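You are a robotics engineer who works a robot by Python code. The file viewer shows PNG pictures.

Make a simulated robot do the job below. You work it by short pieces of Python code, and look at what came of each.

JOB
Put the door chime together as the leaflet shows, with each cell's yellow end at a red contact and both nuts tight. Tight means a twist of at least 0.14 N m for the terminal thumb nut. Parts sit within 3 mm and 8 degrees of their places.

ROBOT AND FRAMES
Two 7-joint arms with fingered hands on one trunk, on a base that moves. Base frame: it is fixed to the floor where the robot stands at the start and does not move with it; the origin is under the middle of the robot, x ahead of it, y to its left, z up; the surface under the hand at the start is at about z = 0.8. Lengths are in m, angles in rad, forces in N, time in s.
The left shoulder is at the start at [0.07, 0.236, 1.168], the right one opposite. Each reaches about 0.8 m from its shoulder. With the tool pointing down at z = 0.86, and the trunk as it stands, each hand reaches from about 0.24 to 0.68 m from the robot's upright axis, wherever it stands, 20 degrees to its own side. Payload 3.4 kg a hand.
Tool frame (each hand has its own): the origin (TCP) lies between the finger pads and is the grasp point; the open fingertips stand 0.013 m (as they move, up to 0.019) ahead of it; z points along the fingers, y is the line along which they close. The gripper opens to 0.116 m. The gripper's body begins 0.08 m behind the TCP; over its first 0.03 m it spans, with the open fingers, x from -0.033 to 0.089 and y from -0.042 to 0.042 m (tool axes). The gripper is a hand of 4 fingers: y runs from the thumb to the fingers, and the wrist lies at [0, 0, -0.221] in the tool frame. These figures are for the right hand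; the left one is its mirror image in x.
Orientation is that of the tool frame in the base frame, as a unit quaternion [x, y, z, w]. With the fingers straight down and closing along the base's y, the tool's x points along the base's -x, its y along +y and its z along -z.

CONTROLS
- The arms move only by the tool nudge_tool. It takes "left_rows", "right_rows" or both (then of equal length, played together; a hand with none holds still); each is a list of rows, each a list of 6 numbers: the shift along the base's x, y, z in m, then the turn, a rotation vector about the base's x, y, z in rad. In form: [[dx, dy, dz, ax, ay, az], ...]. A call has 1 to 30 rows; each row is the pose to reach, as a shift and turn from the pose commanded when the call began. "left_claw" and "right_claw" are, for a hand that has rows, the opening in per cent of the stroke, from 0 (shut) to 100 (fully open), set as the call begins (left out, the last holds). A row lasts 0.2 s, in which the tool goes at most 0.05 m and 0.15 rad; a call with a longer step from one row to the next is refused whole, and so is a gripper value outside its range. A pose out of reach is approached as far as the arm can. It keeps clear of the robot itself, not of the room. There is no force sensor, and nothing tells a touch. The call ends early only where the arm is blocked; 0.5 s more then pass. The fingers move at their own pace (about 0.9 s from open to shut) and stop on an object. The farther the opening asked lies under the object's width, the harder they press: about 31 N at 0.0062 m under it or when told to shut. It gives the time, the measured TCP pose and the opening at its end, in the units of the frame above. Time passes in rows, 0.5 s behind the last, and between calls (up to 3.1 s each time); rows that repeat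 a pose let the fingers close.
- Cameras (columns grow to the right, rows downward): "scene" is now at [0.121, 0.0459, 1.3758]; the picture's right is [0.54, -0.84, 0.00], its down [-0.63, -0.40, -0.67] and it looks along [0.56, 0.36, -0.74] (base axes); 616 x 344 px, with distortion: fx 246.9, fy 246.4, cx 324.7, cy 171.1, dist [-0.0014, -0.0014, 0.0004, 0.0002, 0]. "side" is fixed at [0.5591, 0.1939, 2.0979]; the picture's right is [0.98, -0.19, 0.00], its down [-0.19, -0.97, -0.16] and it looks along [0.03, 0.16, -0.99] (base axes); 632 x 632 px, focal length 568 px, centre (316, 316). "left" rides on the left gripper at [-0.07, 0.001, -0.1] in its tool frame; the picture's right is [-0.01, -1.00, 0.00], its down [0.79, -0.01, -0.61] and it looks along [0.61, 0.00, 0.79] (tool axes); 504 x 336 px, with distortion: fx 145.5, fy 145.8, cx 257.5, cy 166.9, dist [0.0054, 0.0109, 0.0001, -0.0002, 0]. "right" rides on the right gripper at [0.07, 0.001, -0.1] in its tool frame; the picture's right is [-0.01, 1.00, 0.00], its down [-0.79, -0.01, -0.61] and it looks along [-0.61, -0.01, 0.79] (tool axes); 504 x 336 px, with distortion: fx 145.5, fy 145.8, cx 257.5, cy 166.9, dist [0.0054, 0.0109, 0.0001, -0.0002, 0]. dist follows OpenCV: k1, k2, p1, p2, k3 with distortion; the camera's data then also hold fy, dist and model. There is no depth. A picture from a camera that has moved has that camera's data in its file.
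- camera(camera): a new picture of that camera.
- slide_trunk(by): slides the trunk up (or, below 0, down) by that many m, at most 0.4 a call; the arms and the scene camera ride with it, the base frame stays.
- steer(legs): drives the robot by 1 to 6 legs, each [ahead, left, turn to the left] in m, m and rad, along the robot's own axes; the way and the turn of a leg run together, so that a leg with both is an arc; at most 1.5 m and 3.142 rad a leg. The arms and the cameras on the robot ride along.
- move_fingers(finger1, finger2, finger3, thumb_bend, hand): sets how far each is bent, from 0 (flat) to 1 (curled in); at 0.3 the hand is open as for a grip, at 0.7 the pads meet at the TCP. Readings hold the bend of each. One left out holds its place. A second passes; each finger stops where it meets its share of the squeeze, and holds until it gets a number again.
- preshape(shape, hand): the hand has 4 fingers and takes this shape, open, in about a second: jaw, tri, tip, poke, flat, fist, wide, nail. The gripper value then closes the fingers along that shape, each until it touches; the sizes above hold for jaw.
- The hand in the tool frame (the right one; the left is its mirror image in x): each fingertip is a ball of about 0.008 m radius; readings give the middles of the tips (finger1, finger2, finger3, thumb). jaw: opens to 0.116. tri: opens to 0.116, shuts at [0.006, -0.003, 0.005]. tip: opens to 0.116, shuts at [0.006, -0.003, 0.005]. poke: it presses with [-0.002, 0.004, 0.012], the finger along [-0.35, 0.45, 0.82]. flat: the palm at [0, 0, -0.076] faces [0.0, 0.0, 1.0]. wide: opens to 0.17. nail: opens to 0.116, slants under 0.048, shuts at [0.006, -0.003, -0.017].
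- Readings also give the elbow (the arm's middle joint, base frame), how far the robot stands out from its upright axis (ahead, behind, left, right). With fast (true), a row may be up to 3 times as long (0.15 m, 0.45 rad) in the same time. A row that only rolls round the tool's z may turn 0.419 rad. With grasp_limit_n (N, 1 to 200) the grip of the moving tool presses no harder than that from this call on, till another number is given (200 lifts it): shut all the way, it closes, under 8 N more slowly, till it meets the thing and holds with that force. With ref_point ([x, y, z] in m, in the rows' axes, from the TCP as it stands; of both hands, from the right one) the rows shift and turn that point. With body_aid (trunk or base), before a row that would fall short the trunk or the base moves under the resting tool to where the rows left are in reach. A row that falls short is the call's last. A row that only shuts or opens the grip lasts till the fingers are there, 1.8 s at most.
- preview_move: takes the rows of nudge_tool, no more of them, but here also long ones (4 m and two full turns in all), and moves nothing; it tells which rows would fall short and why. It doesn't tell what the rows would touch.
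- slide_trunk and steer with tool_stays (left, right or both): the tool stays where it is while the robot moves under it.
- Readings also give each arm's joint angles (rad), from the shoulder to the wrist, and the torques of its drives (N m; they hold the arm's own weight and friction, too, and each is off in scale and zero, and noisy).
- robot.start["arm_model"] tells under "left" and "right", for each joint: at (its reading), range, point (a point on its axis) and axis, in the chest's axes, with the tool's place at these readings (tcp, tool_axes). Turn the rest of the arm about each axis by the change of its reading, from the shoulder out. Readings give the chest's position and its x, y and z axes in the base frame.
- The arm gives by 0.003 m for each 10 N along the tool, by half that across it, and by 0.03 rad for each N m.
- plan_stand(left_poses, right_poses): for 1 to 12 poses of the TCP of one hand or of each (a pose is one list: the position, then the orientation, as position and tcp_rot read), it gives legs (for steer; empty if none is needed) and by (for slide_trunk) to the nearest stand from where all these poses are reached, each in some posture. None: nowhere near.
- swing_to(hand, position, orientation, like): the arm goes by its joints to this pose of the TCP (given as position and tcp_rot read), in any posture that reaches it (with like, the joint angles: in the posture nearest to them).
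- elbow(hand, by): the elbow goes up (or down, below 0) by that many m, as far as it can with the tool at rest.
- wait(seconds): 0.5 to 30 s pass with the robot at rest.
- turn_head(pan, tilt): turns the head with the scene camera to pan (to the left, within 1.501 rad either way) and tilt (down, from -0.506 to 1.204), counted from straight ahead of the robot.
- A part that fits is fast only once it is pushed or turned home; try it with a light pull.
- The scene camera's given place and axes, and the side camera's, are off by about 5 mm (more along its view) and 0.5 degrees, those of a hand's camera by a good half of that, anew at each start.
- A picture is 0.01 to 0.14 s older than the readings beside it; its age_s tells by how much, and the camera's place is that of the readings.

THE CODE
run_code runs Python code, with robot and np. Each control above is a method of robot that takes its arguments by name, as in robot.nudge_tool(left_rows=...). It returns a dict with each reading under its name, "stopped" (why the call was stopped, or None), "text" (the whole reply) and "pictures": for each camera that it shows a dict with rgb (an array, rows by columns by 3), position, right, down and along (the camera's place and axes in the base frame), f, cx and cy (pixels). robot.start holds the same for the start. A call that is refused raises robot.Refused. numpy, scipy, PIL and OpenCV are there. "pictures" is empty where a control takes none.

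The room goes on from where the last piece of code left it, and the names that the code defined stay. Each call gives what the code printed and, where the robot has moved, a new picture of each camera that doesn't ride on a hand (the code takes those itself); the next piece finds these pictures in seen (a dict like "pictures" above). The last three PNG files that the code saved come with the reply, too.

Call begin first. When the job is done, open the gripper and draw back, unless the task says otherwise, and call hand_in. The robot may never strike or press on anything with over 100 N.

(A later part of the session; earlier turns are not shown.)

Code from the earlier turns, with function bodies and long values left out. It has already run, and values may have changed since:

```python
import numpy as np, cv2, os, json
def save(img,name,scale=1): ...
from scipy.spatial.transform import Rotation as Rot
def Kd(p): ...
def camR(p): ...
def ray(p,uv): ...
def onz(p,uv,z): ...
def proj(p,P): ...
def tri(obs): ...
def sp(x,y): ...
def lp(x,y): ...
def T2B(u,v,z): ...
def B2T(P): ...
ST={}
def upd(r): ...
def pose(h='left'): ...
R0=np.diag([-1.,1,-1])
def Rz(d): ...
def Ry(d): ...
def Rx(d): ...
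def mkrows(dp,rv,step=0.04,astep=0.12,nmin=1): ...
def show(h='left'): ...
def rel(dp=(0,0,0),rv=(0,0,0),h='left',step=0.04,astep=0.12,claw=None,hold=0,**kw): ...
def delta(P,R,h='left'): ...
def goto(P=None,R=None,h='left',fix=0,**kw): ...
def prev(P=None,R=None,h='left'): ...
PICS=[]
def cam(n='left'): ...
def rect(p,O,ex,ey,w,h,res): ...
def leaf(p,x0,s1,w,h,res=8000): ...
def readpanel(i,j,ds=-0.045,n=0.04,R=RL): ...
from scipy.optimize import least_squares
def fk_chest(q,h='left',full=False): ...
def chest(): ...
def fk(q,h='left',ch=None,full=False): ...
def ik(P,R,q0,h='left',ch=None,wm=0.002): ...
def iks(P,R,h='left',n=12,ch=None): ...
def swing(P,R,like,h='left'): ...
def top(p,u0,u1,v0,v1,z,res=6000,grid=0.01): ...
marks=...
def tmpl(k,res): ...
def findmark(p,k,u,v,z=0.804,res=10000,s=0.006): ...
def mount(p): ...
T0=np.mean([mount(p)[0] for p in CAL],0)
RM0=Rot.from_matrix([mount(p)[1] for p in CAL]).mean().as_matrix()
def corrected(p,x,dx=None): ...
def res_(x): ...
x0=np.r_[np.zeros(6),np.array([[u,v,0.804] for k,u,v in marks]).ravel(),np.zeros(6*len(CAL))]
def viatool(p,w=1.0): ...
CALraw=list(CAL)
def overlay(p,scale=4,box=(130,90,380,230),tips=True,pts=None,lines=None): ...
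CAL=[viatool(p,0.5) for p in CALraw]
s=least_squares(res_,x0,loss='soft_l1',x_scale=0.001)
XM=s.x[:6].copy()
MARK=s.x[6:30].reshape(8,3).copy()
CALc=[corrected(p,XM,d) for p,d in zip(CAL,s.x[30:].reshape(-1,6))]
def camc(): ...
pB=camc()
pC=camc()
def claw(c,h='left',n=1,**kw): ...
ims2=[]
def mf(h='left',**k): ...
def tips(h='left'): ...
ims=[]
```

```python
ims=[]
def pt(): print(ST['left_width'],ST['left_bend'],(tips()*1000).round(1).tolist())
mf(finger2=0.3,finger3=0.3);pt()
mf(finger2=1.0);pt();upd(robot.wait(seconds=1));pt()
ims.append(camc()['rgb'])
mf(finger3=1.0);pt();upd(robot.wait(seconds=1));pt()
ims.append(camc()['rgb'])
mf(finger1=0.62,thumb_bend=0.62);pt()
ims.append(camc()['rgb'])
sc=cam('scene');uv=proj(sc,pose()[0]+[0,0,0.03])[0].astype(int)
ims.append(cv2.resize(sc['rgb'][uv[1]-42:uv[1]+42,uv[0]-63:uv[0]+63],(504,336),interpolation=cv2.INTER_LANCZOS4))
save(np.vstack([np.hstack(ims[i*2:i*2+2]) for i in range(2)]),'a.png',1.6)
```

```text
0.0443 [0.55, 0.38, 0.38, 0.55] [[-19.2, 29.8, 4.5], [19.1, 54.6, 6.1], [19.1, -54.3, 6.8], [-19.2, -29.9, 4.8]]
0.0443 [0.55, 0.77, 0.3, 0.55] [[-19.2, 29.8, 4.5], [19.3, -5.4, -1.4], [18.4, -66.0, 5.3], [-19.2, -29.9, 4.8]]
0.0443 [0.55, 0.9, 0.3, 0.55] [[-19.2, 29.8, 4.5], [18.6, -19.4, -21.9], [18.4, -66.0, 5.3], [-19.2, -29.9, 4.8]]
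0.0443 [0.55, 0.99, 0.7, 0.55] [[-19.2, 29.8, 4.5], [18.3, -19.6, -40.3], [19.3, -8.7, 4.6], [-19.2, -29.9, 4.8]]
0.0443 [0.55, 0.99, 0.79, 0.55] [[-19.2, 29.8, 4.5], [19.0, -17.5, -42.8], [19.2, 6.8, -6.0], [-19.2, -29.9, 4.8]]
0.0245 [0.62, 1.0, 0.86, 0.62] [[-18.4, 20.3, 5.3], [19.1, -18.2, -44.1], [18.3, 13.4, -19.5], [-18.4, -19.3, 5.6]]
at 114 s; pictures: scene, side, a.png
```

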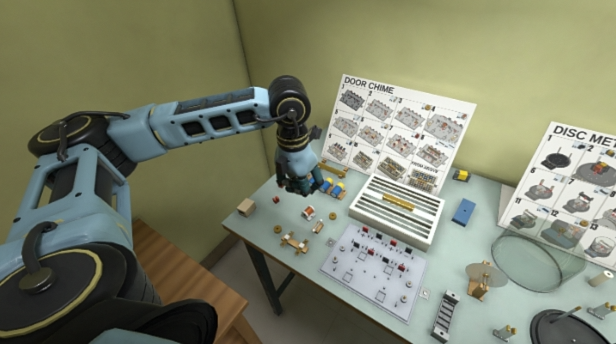

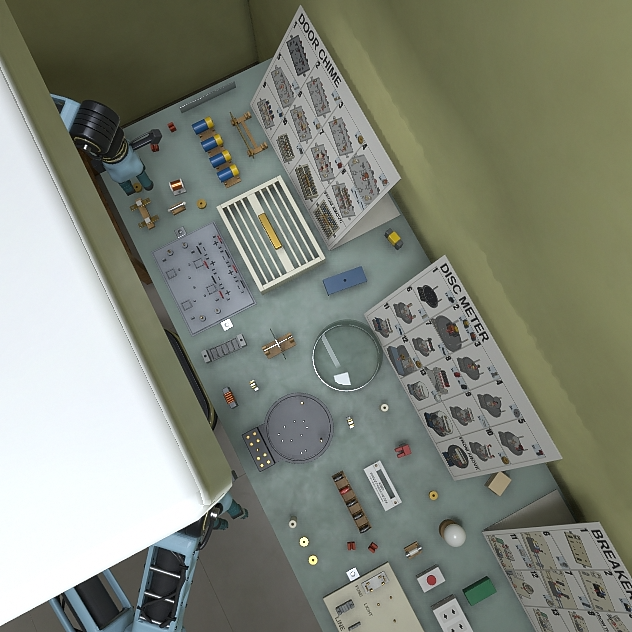

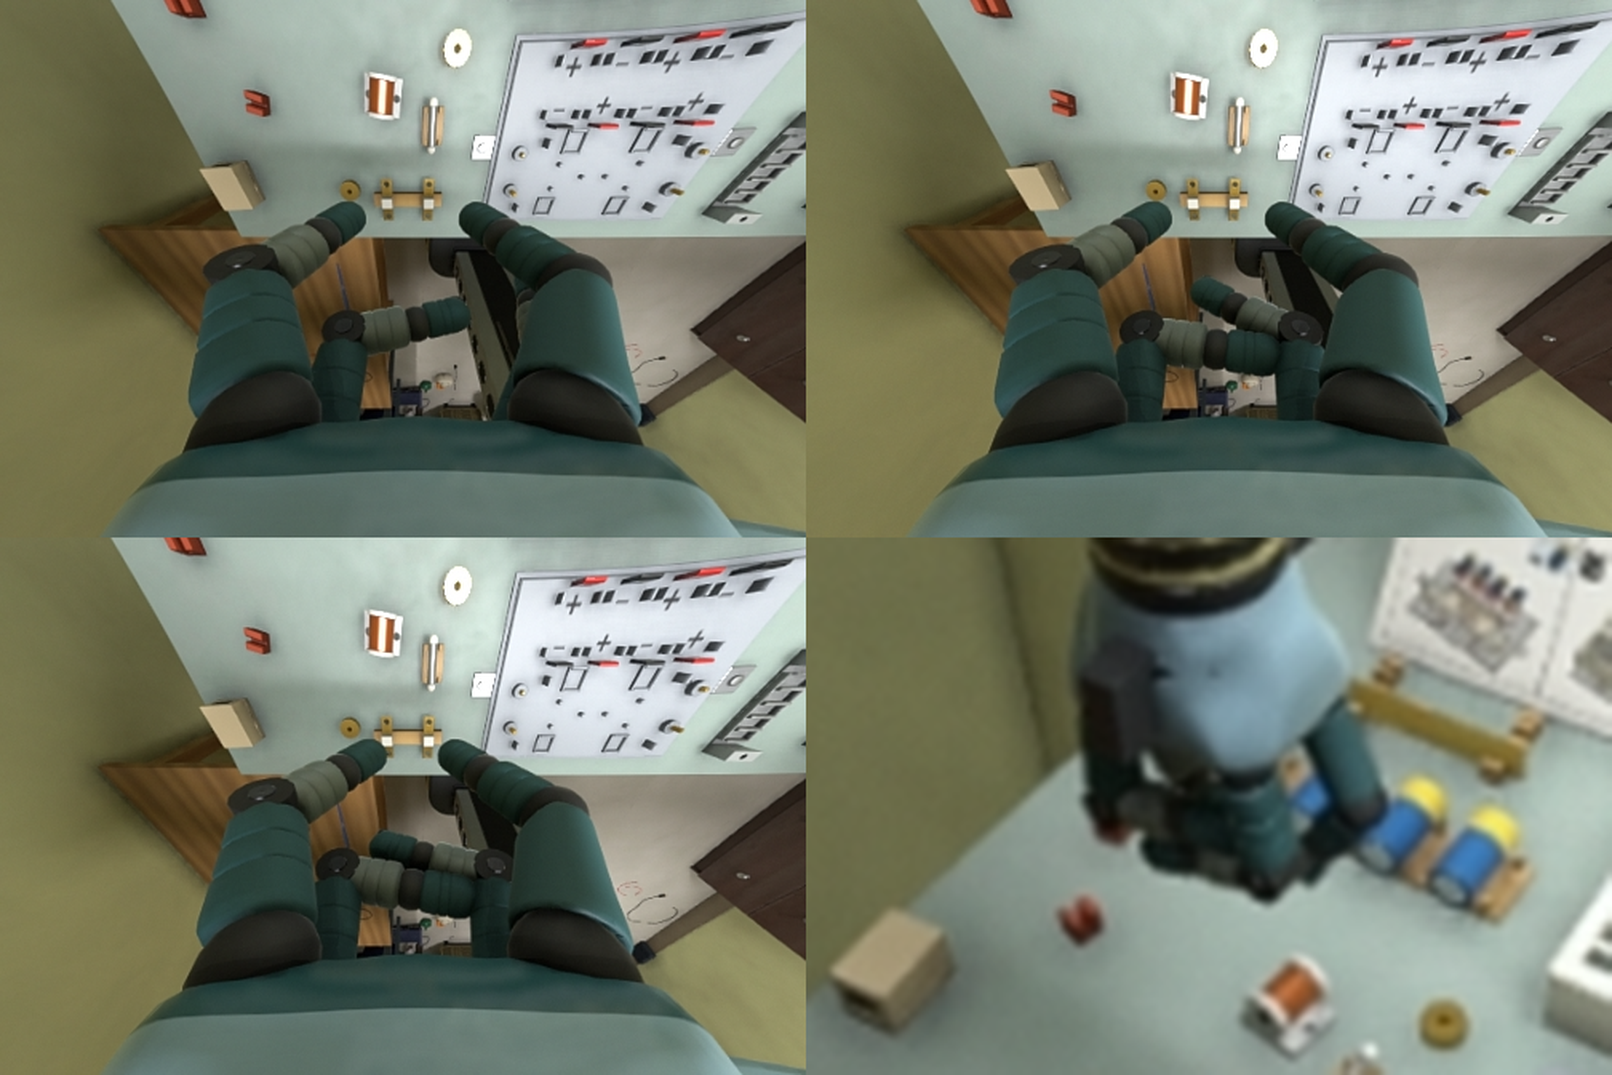

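```python
mf(finger1=0.4,thumb_bend=0.4,finger3=0.88);upd(robot.wait(seconds=1));pt()
PIN=np.array([-0.019,0,0.005])
def ppose(h='left'):
    P,R=pose(h);return P+R@PIN,R
def pgoto(P,R=None,**kw):
    if R is None: R=pose()[1]
    return goto(np.array(P,float)-R@PIN,R,**kw)
V={}
for name,P,R in [('a',[0.45,0.625,0.86],R0),('b',[0.44,0.60,0.86],Rz(-90)@Ry(15)@R0),('c',[0.46,0.53,0.86],Rz(-90)@Ry(15)@R0),('d',[0.46,0.50,0.86],Ry(-20)@R0),('e',[0.46,0.42,0.85],Ry(-20)@R0),('f',[0.46,0.335,0.86],Ry(-20)@R0),('g',[0.46,0.36,0.86],Rz(90)@Ry(10)@R0)]:
    if name=='a': pgoto([0.45,0.625,0.9],R)
    pgoto(P,R,hold=2);show();V[name]=camc()
save(np.vstack([np.hstack([V[k]['rgb'][0:220,80:430] for k in ks]) for ks in ('ab','cd','eg')]),'a.png',2.4)
```

```text
0.087 [0.4, 1.0, 0.84, 0.41] [[-20.1, 50.8, 4.6], [18.9, -19.0, -43.8], [19.2, 12.5, -15.7], [-19.7, -51.1, 3.9]]
left P [0.4316 0.6245 0.8656] rpy [ 0.34 -0.05  0.19] w 0.0871 q [1.176, 1.353, -1.47, 2.173, -1.808, 1.389, -0.728] stop None
left P [0.4391 0.6178 0.8687] rpy [ -0.42  15.17 -90.  ] w 0.0871 q [1.41, 1.143, -1.7, 2.162, -1.909, 1.614, -2.089] stop None
left P [0.4613 0.547  0.8704] rpy [  0.38  14.73 -89.74] w 0.0871 q [1.4, 0.88, -1.663, 2.053, -1.874, 1.662, -1.946] stop None
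left P [0.4395 0.4991 0.8574] rpy [ -0.24 -19.98   0.02] w 0.0871 q [1.114, 1.058, -1.546, 2.393, -2.342, 1.407, -0.178] stop None
left P [0.4415 0.4199 0.8467] rpy [  0.22 -19.58  -0.3 ] w 0.0873 q [1.122, 0.717, -1.58, 2.26, -2.37, 1.546, -0.019] stop None
left P [0.4394 0.3357 0.8586] rpy [  0.08 -20.38  -0.14] w 0.0873 q [1.136, 0.382, -1.56, 2.079, -2.353, 1.665, 0.08] stop None
left P [0.46   0.3393 0.8685] rpy [ 0.24 10.05 90.07] w 0.0873 q [0.848, 0.398, -1.079, 1.878, -2.112, 1.719, 1.229] stop None
at 133 s; pictures: scene, side, a.png
```

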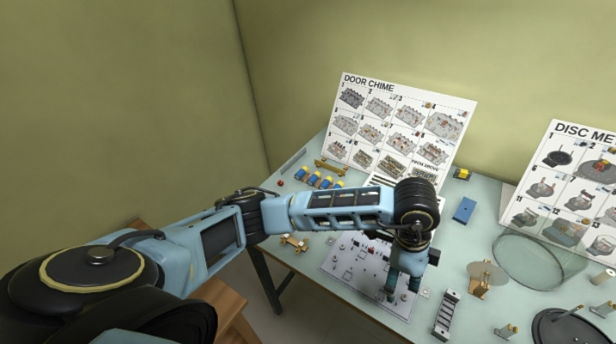

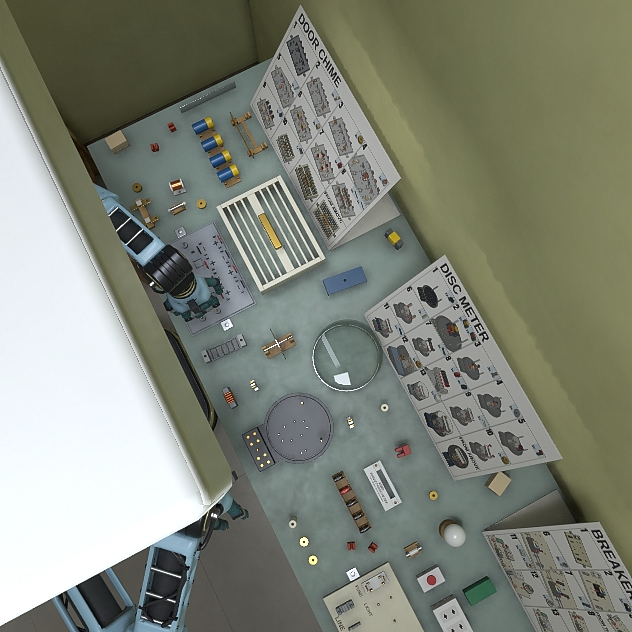

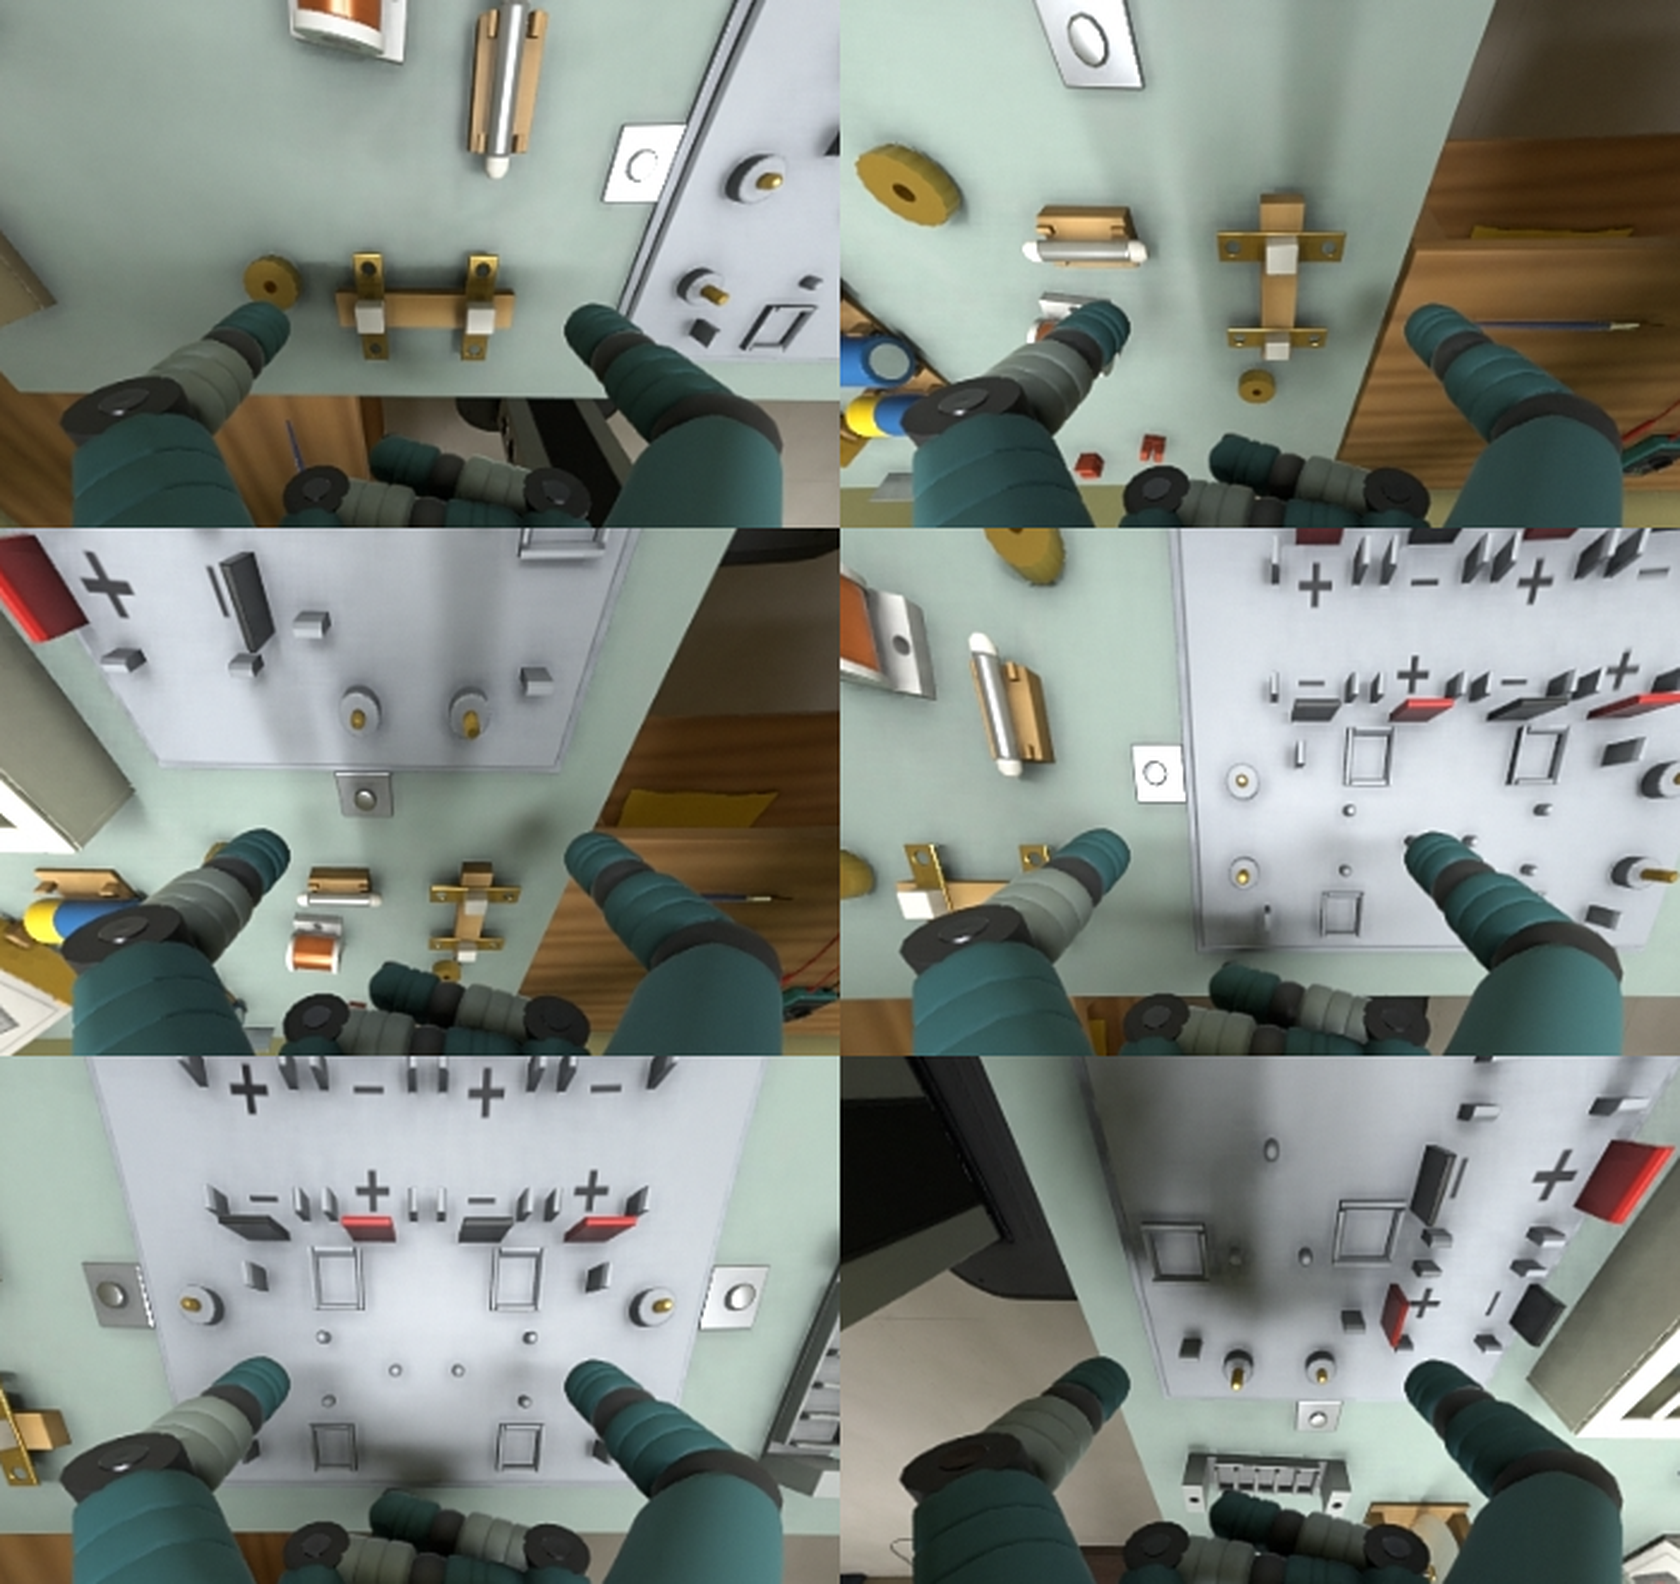

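```python
def circ(c,r,ax=(0,0,1),n=32):
    ax=np.array(ax,float);ax/=np.linalg.norm(ax)
    a=np.cross(ax,[1,0,0.] if abs(ax[0])<0.9 else [0,1,0.]);a/=np.linalg.norm(a);b=np.cross(ax,a)
    th=np.linspace(0,2*np.pi,n+1)
    return np.array(c)+r*(np.outer(np.cos(th),a)+np.outer(np.sin(th),b))
def wbox(lo,hi):
    lo=np.array(lo,float);hi=np.array(hi,float)
    q=lambda z:np.array([[lo[0],lo[1],z],[hi[0],lo[1],z],[hi[0],hi[1],z],[lo[0],hi[1],z],[lo[0],lo[1],z]])
    a,b=q(lo[2]),q(hi[2])
    return [a,b]+[np.array([a[i],b[i]]) for i in range(4)]
def xf(Ls,P,R=np.eye(3)): return [np.array(P)+L@R.T for L in Ls]
def vframe(p,C):
    d=np.array(C)-p['position'];d/=np.linalg.norm(d)
    ex=p['right']-d*(p['right']@d);ex/=np.linalg.norm(ex);ey=np.cross(d,ex)
    return d,ex,ey
def vview(p,C,half=0.02,n=560,lines=(),gain=1.0,label=None,dots=True):
    C=np.array(C,float);d,ex,ey=vframe(p,C);res=n/(2*half)
    im=rect(p,C-half*ex-half*ey,ex,ey,2*half+1e-9,2*half+1e-9,res)[:n,:n].copy()
    if gain!=1: im=(255*(im/255.)**(1/gain)).astype(np.uint8)
    D=(C-p['position'])@d
    for L in lines:
        L=np.array(L,float)
        if dots and len(L)>1:
            sl=np.r_[0,np.cumsum(np.linalg.norm(np.diff(L,axis=0),axis=1))];ss=np.linspace(0,sl[-1],max(3,int(sl[-1]*res/9)))
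            L=np.stack([np.interp(ss,sl,L[:,k]) for k in range(3)],1)
        w=L-p['position'];w=w*(D/(w@d))[:,None]+p['position']-C
        uv=np.c_[(w@ex+half)*res-.5,(w@ey+half)*res-.5]
        for a in uv: cv2.circle(im,tuple(np.round(a*16).astype(int).tolist()),18,(255,0,255),-1,cv2.LINE_AA,4)
    if label: cv2.putText(im,str(label),(5,20),0,0.6,(255,0,0),2)
    return im
def vpix(p,C,xy,half=0.02,n=560):
    C=np.array(C,float);d,ex,ey=vframe(p,C);res=n/(2*half)
    return proj(p,C+((xy[0]+.5)/res-half)*ex+((xy[1]+.5)/res-half)*ey)[0]
def grid(ims,nc=3,name='a.png'):
    ims=list(ims)
    while len(ims)%nc: ims.append(np.zeros_like(ims[0]))
    save(np.vstack([np.hstack(ims[i:i+nc]) for i in range(0,len(ims),nc)]),name)
def refine(p,verbose=True,extra=()):
    ob=[]
    for (k,_,_),M in zip(marks,MARK):
        uv=proj(p,M)[0]
        if not(8<uv[0]<496 and 8<uv[1]<250): continue
        uv,mx,P=findmark(p,k,M[0],M[1],M[2],s=0.002)
        if mx>0.8 and np.linalg.norm(P-M)<0.0018: ob.append((M,uv))
    ob+=list(extra)
    if not ob:
        if verbose: print('no marks')
        return p
    f=lambda d:np.r_[np.concatenate([(proj(corrected(p,np.zeros(6),d),M)[0]-uv)/0.15 for M,uv in ob]),d[:3]/0.0004,d[3:]/0.002]
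    d=least_squares(f,np.zeros(6),loss='soft_l1',x_scale=0.001).x
    if verbose: print('refine',len(ob),(d[:3]*1000).round(2),np.degrees(d[3:]).round(2))
    q=corrected(p,np.zeros(6),d);P,R=p['tool'];q['tool']=(P+d[:3],Rot.from_rotvec(d[3:]).as_matrix()@R)
    return q
for k in 'cdefg': V[k]=refine(V[k])
ZP=0.8073
save(top(V['e'],0.405,0.525,0.30,0.54,ZP,7500,0.005 if 0 else 0.01),'a.png')
save(top(V['d'],0.405,0.525,0.42,0.54,ZP,10000),'b.png')
save(top(V['f'],0.405,0.525,0.30,0.42,ZP,10000),'c.png')
```

```text
refine 1 [-0.47  0.07 -0.21] [ 0.02  0.06 -0.02]
refine 8 [ 0.42 -0.42 -0.17] [ 0.23 -0.03 -0.05]
refine 8 [-0.57  0.2  -0.02] [ 0.02 -0.06 -0.02]
refine 8 [ 0.04 -0.43  0.12] [ 0.04 -0.16 -0.12]
refine 2 [0.03 0.8  0.08] [ 0.04 -0.01  0.03]
at 133 s; pictures: a.png, b.png, c.png
```

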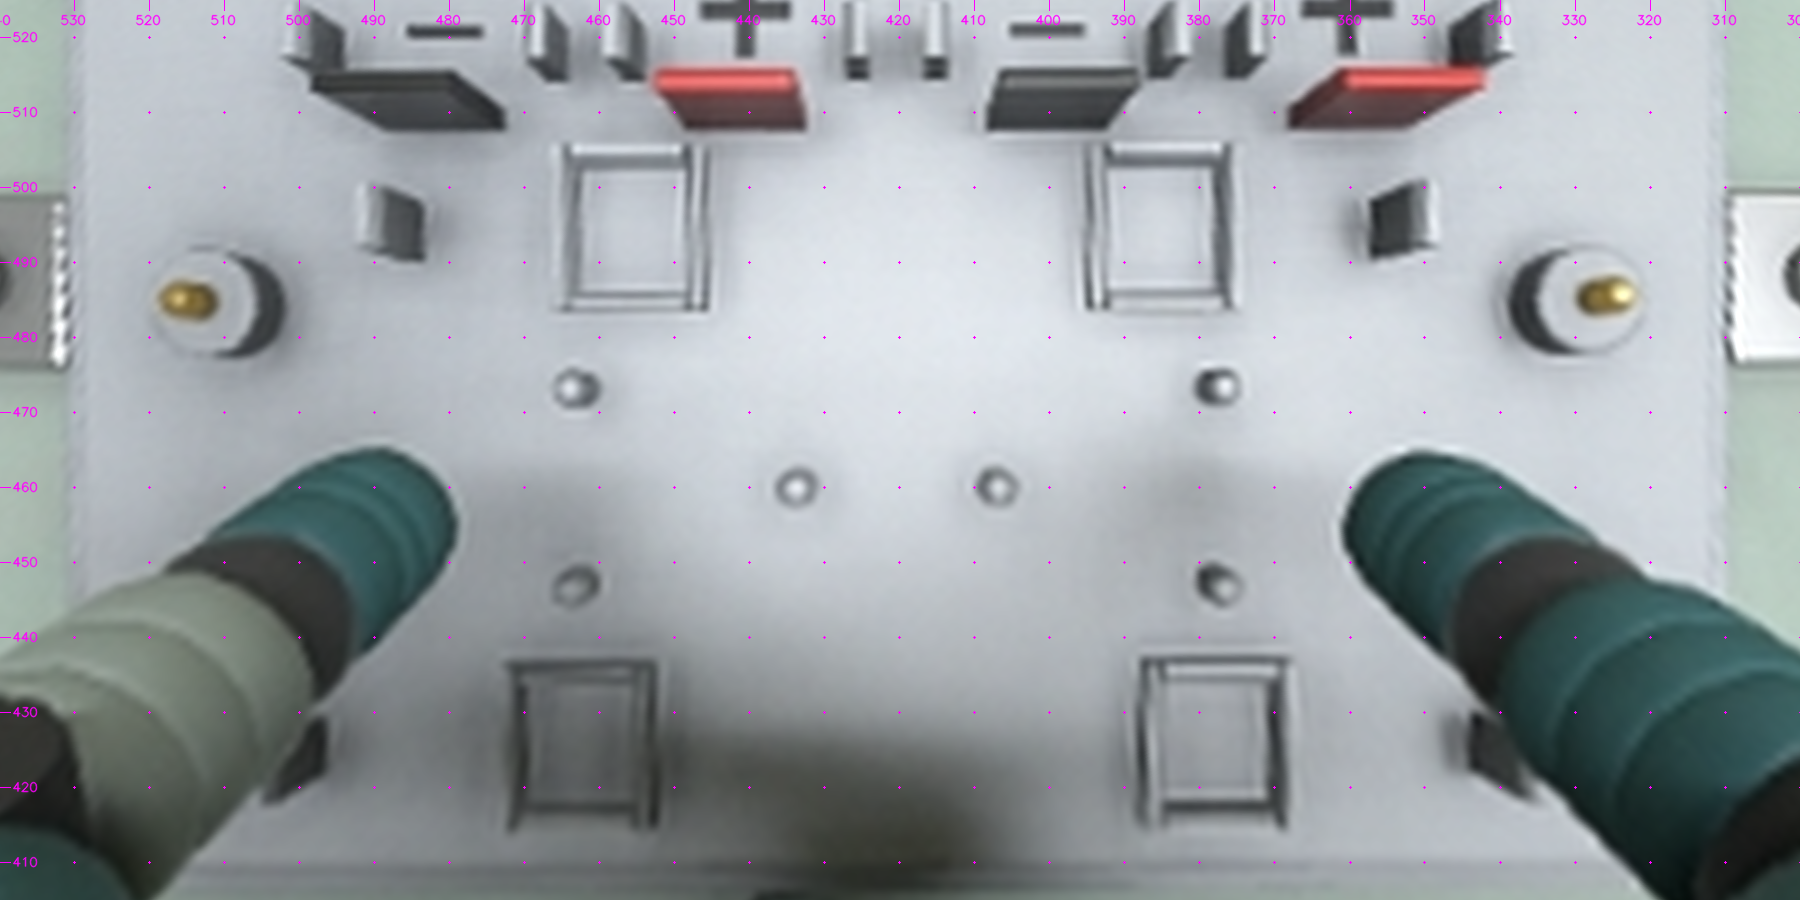

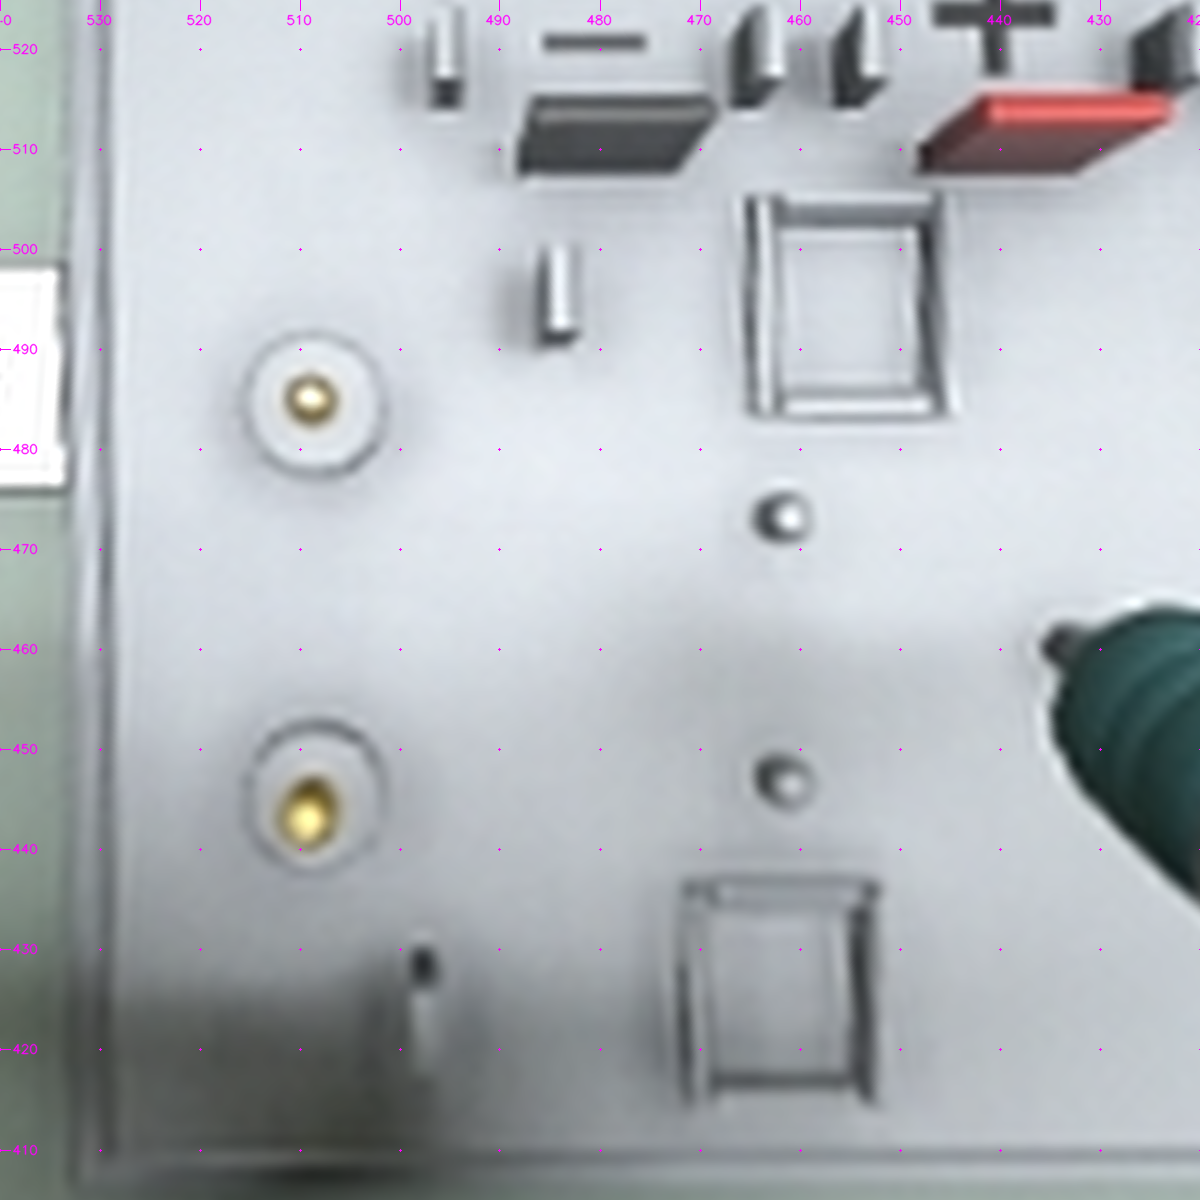

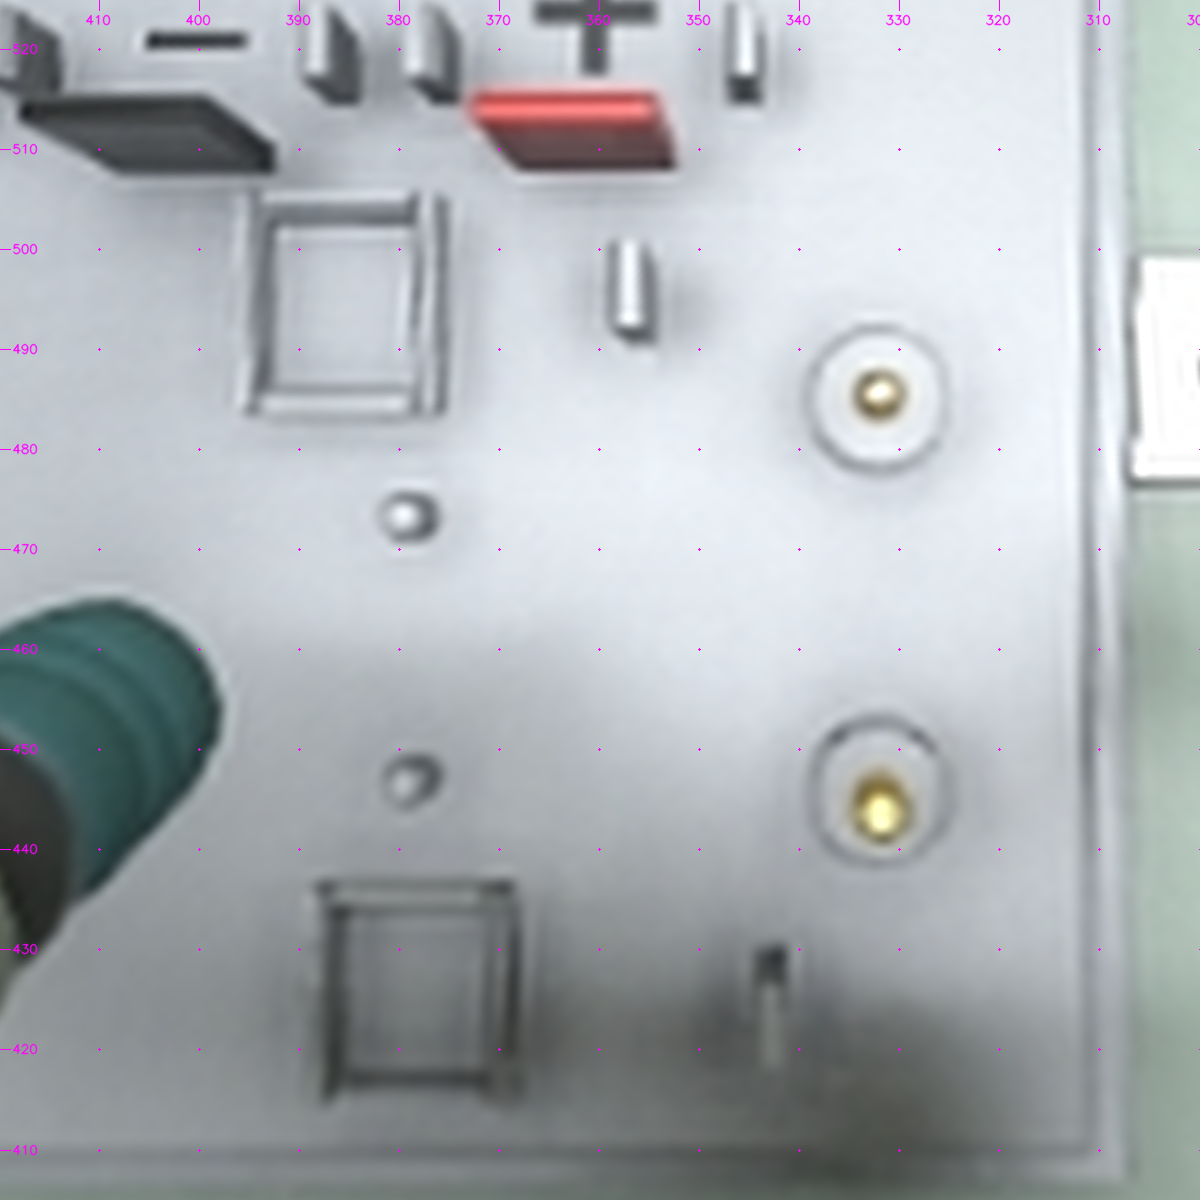

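```python
def PL(du,dv,dz=0):  # plate frame (mm) -> table
    a=np.radians(0.15)
    return np.array([0.460+(du*np.cos(a)-dv*np.sin(a))/1000,0.4202+(du*np.sin(a)+dv*np.cos(a))/1000,ZP+dz/1000])
def wstud(du,dv,hb,ht,r=0.0024):
    return [circ(PL(du,dv,0),0.007),circ(PL(du,dv,hb),0.007),circ(PL(du,dv,hb),r),circ(PL(du,dv,ht),r*0.7)]
ims=[]
for k in 'acg':
    p=V[k];sv=-88 if k=='g' else 88
    ims.append(vview(p,PL(-13.6,sv,8),0.017,lines=wstud(-13.6,sv,6,20),label=k))
for k in 'acg':
    p=V[k];sv=-88 if k=='g' else 88
    ims.append(vview(p,PL(24.4,sv,8),0.017,lines=wstud(24.4,sv,6,13),label=k))
grid(ims)
def wlink(hb=0.010):
    return wbox([-0.025,-0.006,0],[0.025,0.006,0.0015])+wbox([-0.006,-0.006,0.0015],[0.006,0.006,hb])+[circ([s*0.019,0,0.0015],0.003) for s in(1,-1)]
LK=[np.array([0.4335,0.601,0.8085]),np.array([0.4335,0.649,0.8085])]
ims=[vview(p,LK[i],0.03,lines=xf(wlink(),LK[i]),gain=1.3) for i in (0,1) for p in (pB,V['a'],V['b'])]
grid(ims,name='b.png')
```

```text
at 133 s; pictures: a.png, b.png
```

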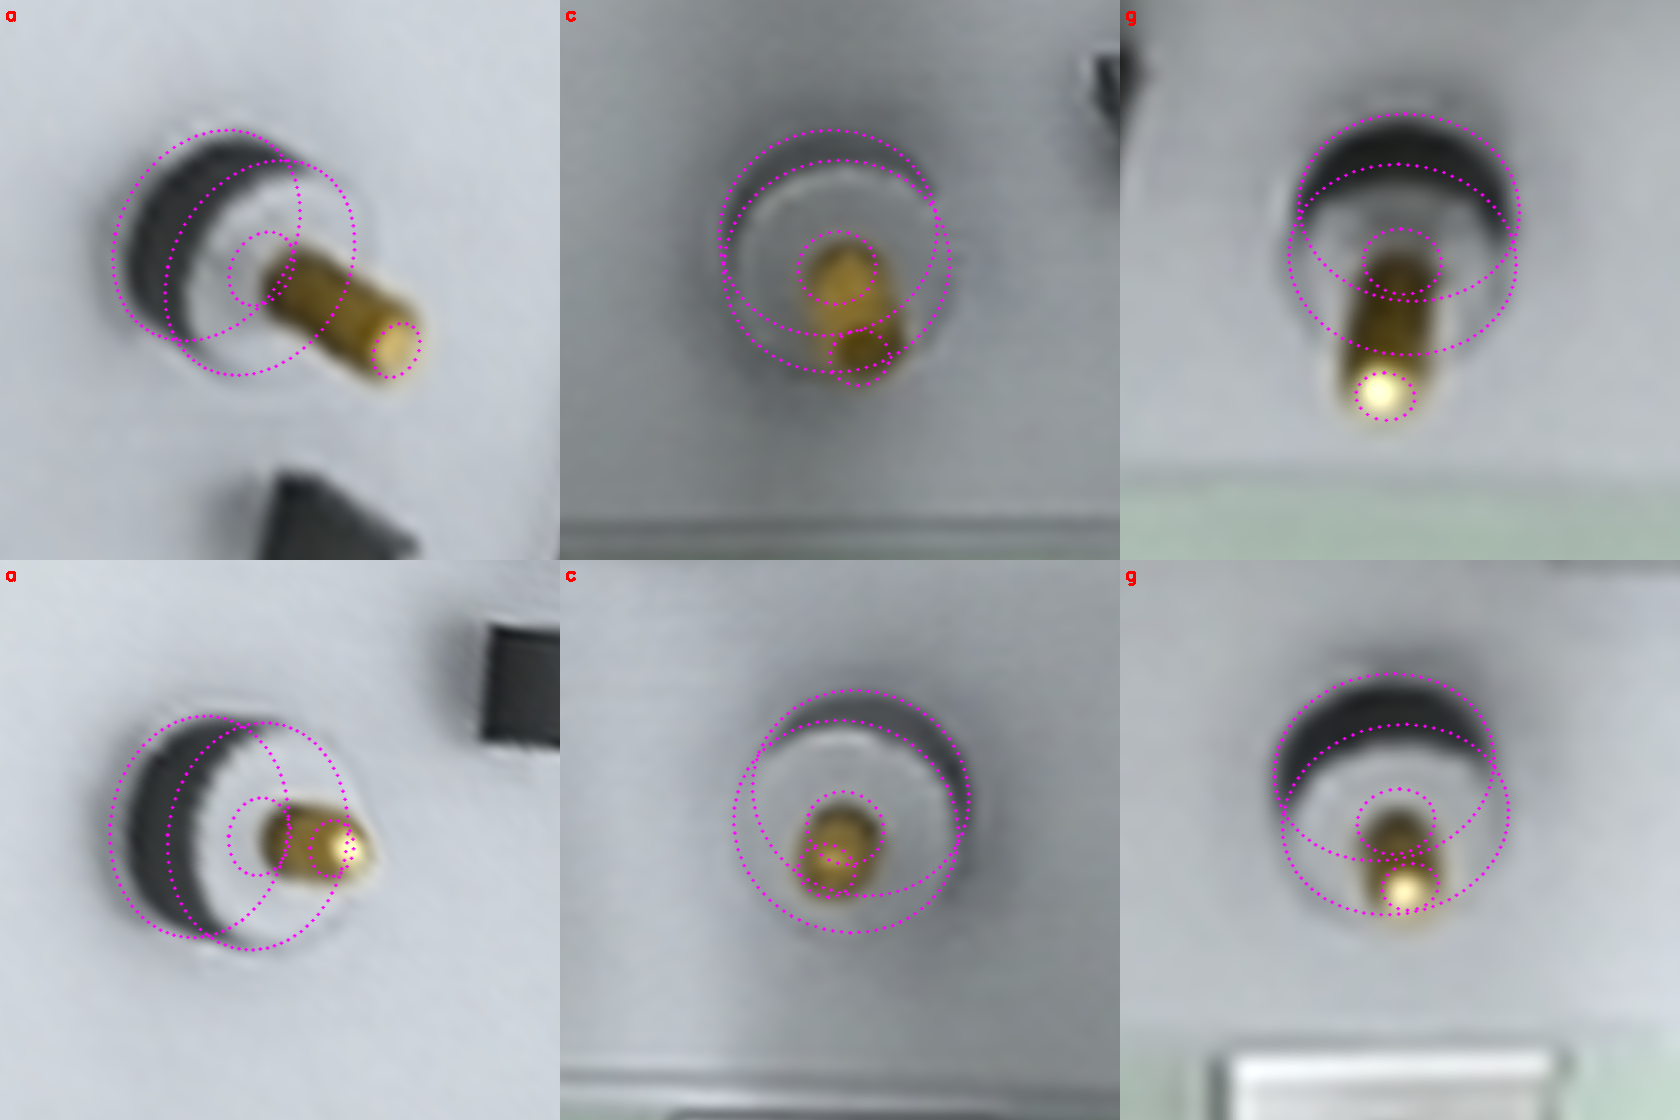

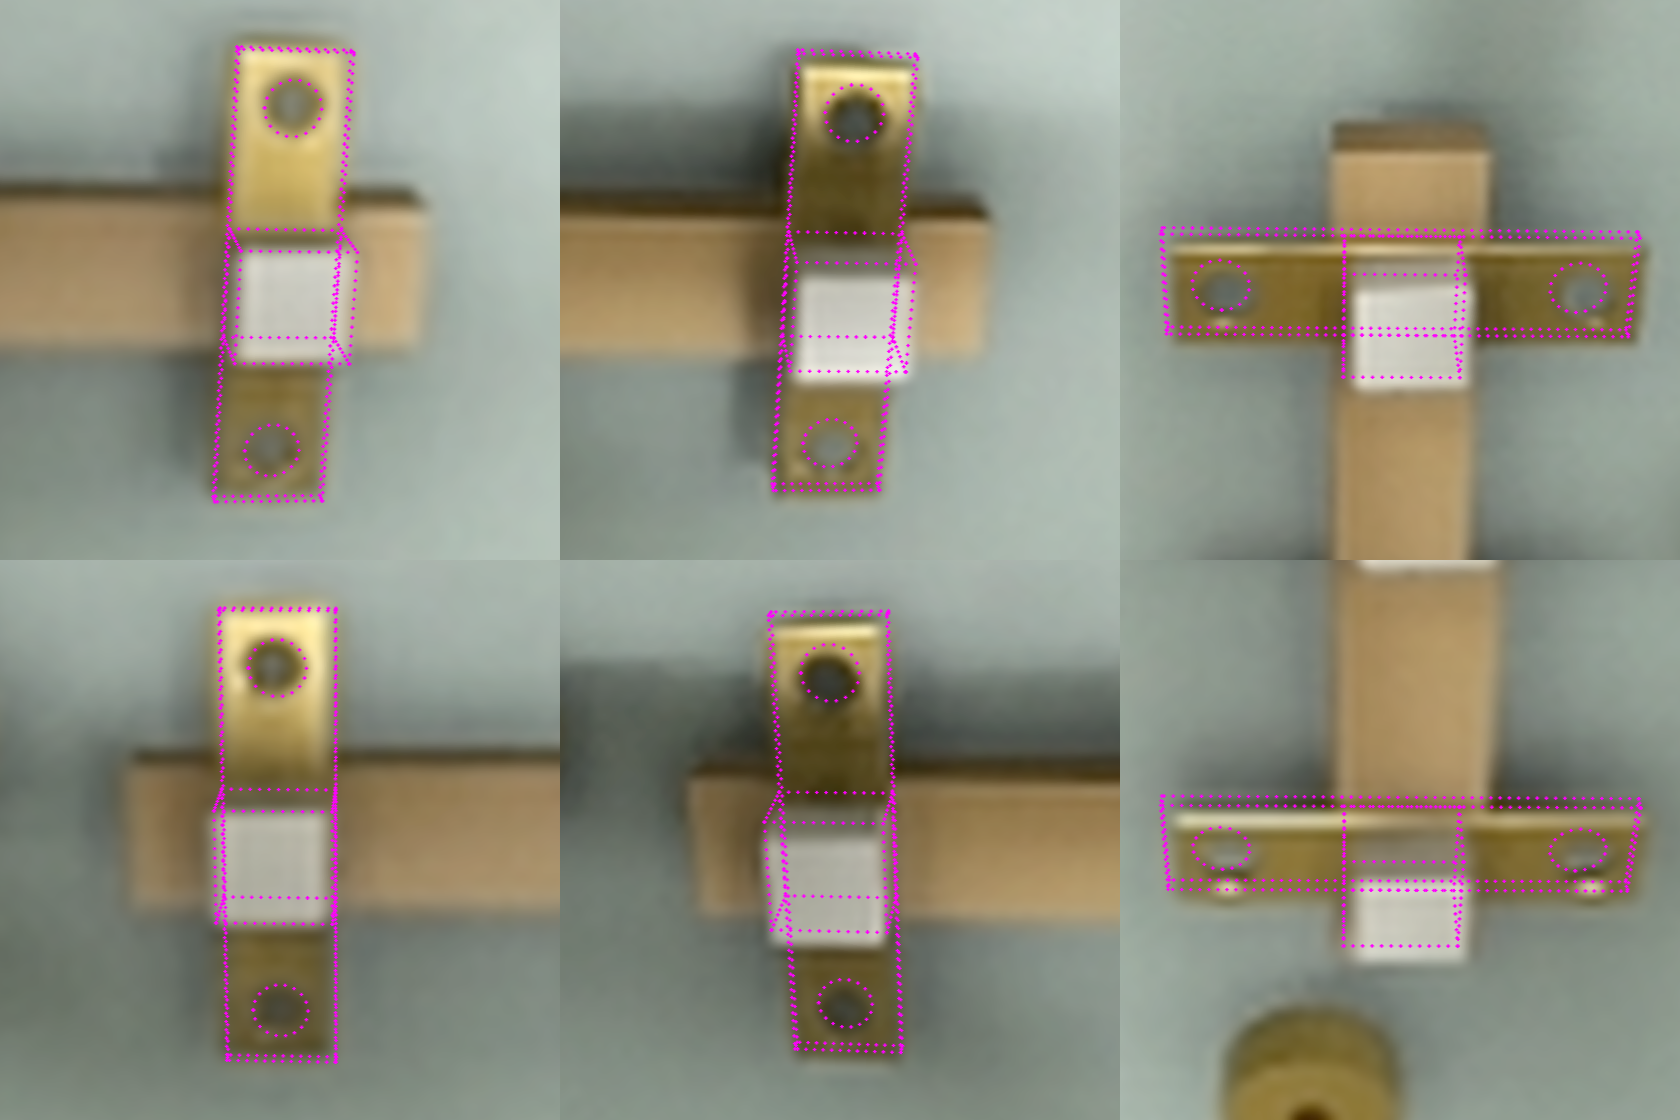

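```python
def T3(C,obs,half=0.02,n=560):
    X,e=tri([(p,vpix(p,C,(xy[0]%n,xy[1]%n),half,n)) for p,xy in obs]);print(X.round(4),e);return X
a,b=V['a'],V['b']
T3(LK[0],[(pB,(295,308)),(a,(851,328)),(b,(1412,336))],0.03)
T3(LK[0],[(pB,(293,106)),(a,(855,117)),(b,(1228,290))],0.03)
T3(LK[0],[(pB,(272,450)),(a,(830,445)),(b,(1585,293))],0.03)
T3(LK[1],[(pB,(273,868)),(a,(828,891)),(b,(1406,926))],0.03)
T3(LK[1],[(pB,(273,667)),(a,(830,679)),(b,(1226,856))],0.03)
T3(LK[1],[(pB,(279,1011)),(a,(845,1008)),(b,(1586,858))],0.03)
T3(LK[0],[(pB,(428,207)),(a,(992,217)),(b,(1332,152))],0.03)
T3(LK[0],[(pB,(413,188)),(a,(975,196)),(b,(1336,122))],0.03)
NA=np.array([0.564,0.5835,0.81]);NB=np.array([0.4445,0.6922,0.81])
def wnut(h=0.009): return [circ([0,0,0],0.011),circ([0,0,-h],0.011),circ([0,0,0],0.0026)]
grid([vview(p,NA,0.02,lines=xf(wnut(),NA),gain=1.3) for p in (pB,V['b'],CALc[0])]+[vview(p,NB,0.02,lines=xf(wnut(),NB),gain=1.3) for p in (pB,V['a'],V['b'])])
```

```text
[0.4331 0.6013 0.8196] [[-0.1, 0.5], [-0.1, -0.2], [-0.5, -0.2]]
[0.4522 0.6011 0.8104] [[-0.1, 0.4], [-0.2, -0.0], [-0.6, -0.3]]
[0.4143 0.6011 0.8105] [[-0.1, 0.3], [-0.1, 0.1], [-0.5, -0.3]]
[0.4337 0.6486 0.8217] [[0.1, 0.6], [-0.3, -0.2], [-0.4, -0.2]]
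[0.4522 0.6492 0.8109] [[0.2, 0.4], [-0.3, -0.2], [-0.3, -0.1]]
[0.4142 0.6491 0.8108] [[0.0, 0.3], [-0.2, 0.1], [-0.4, -0.2]]
[0.4414 0.5856 0.8095] [[-0.0, 0.5], [-0.2, -0.0], [-0.7, -0.3]]
[0.4412 0.5855 0.8016] [[-0.2, 0.7], [-0.0, -0.2], [-0.8, -0.3]]
at 133 s; pictures: a.png
```

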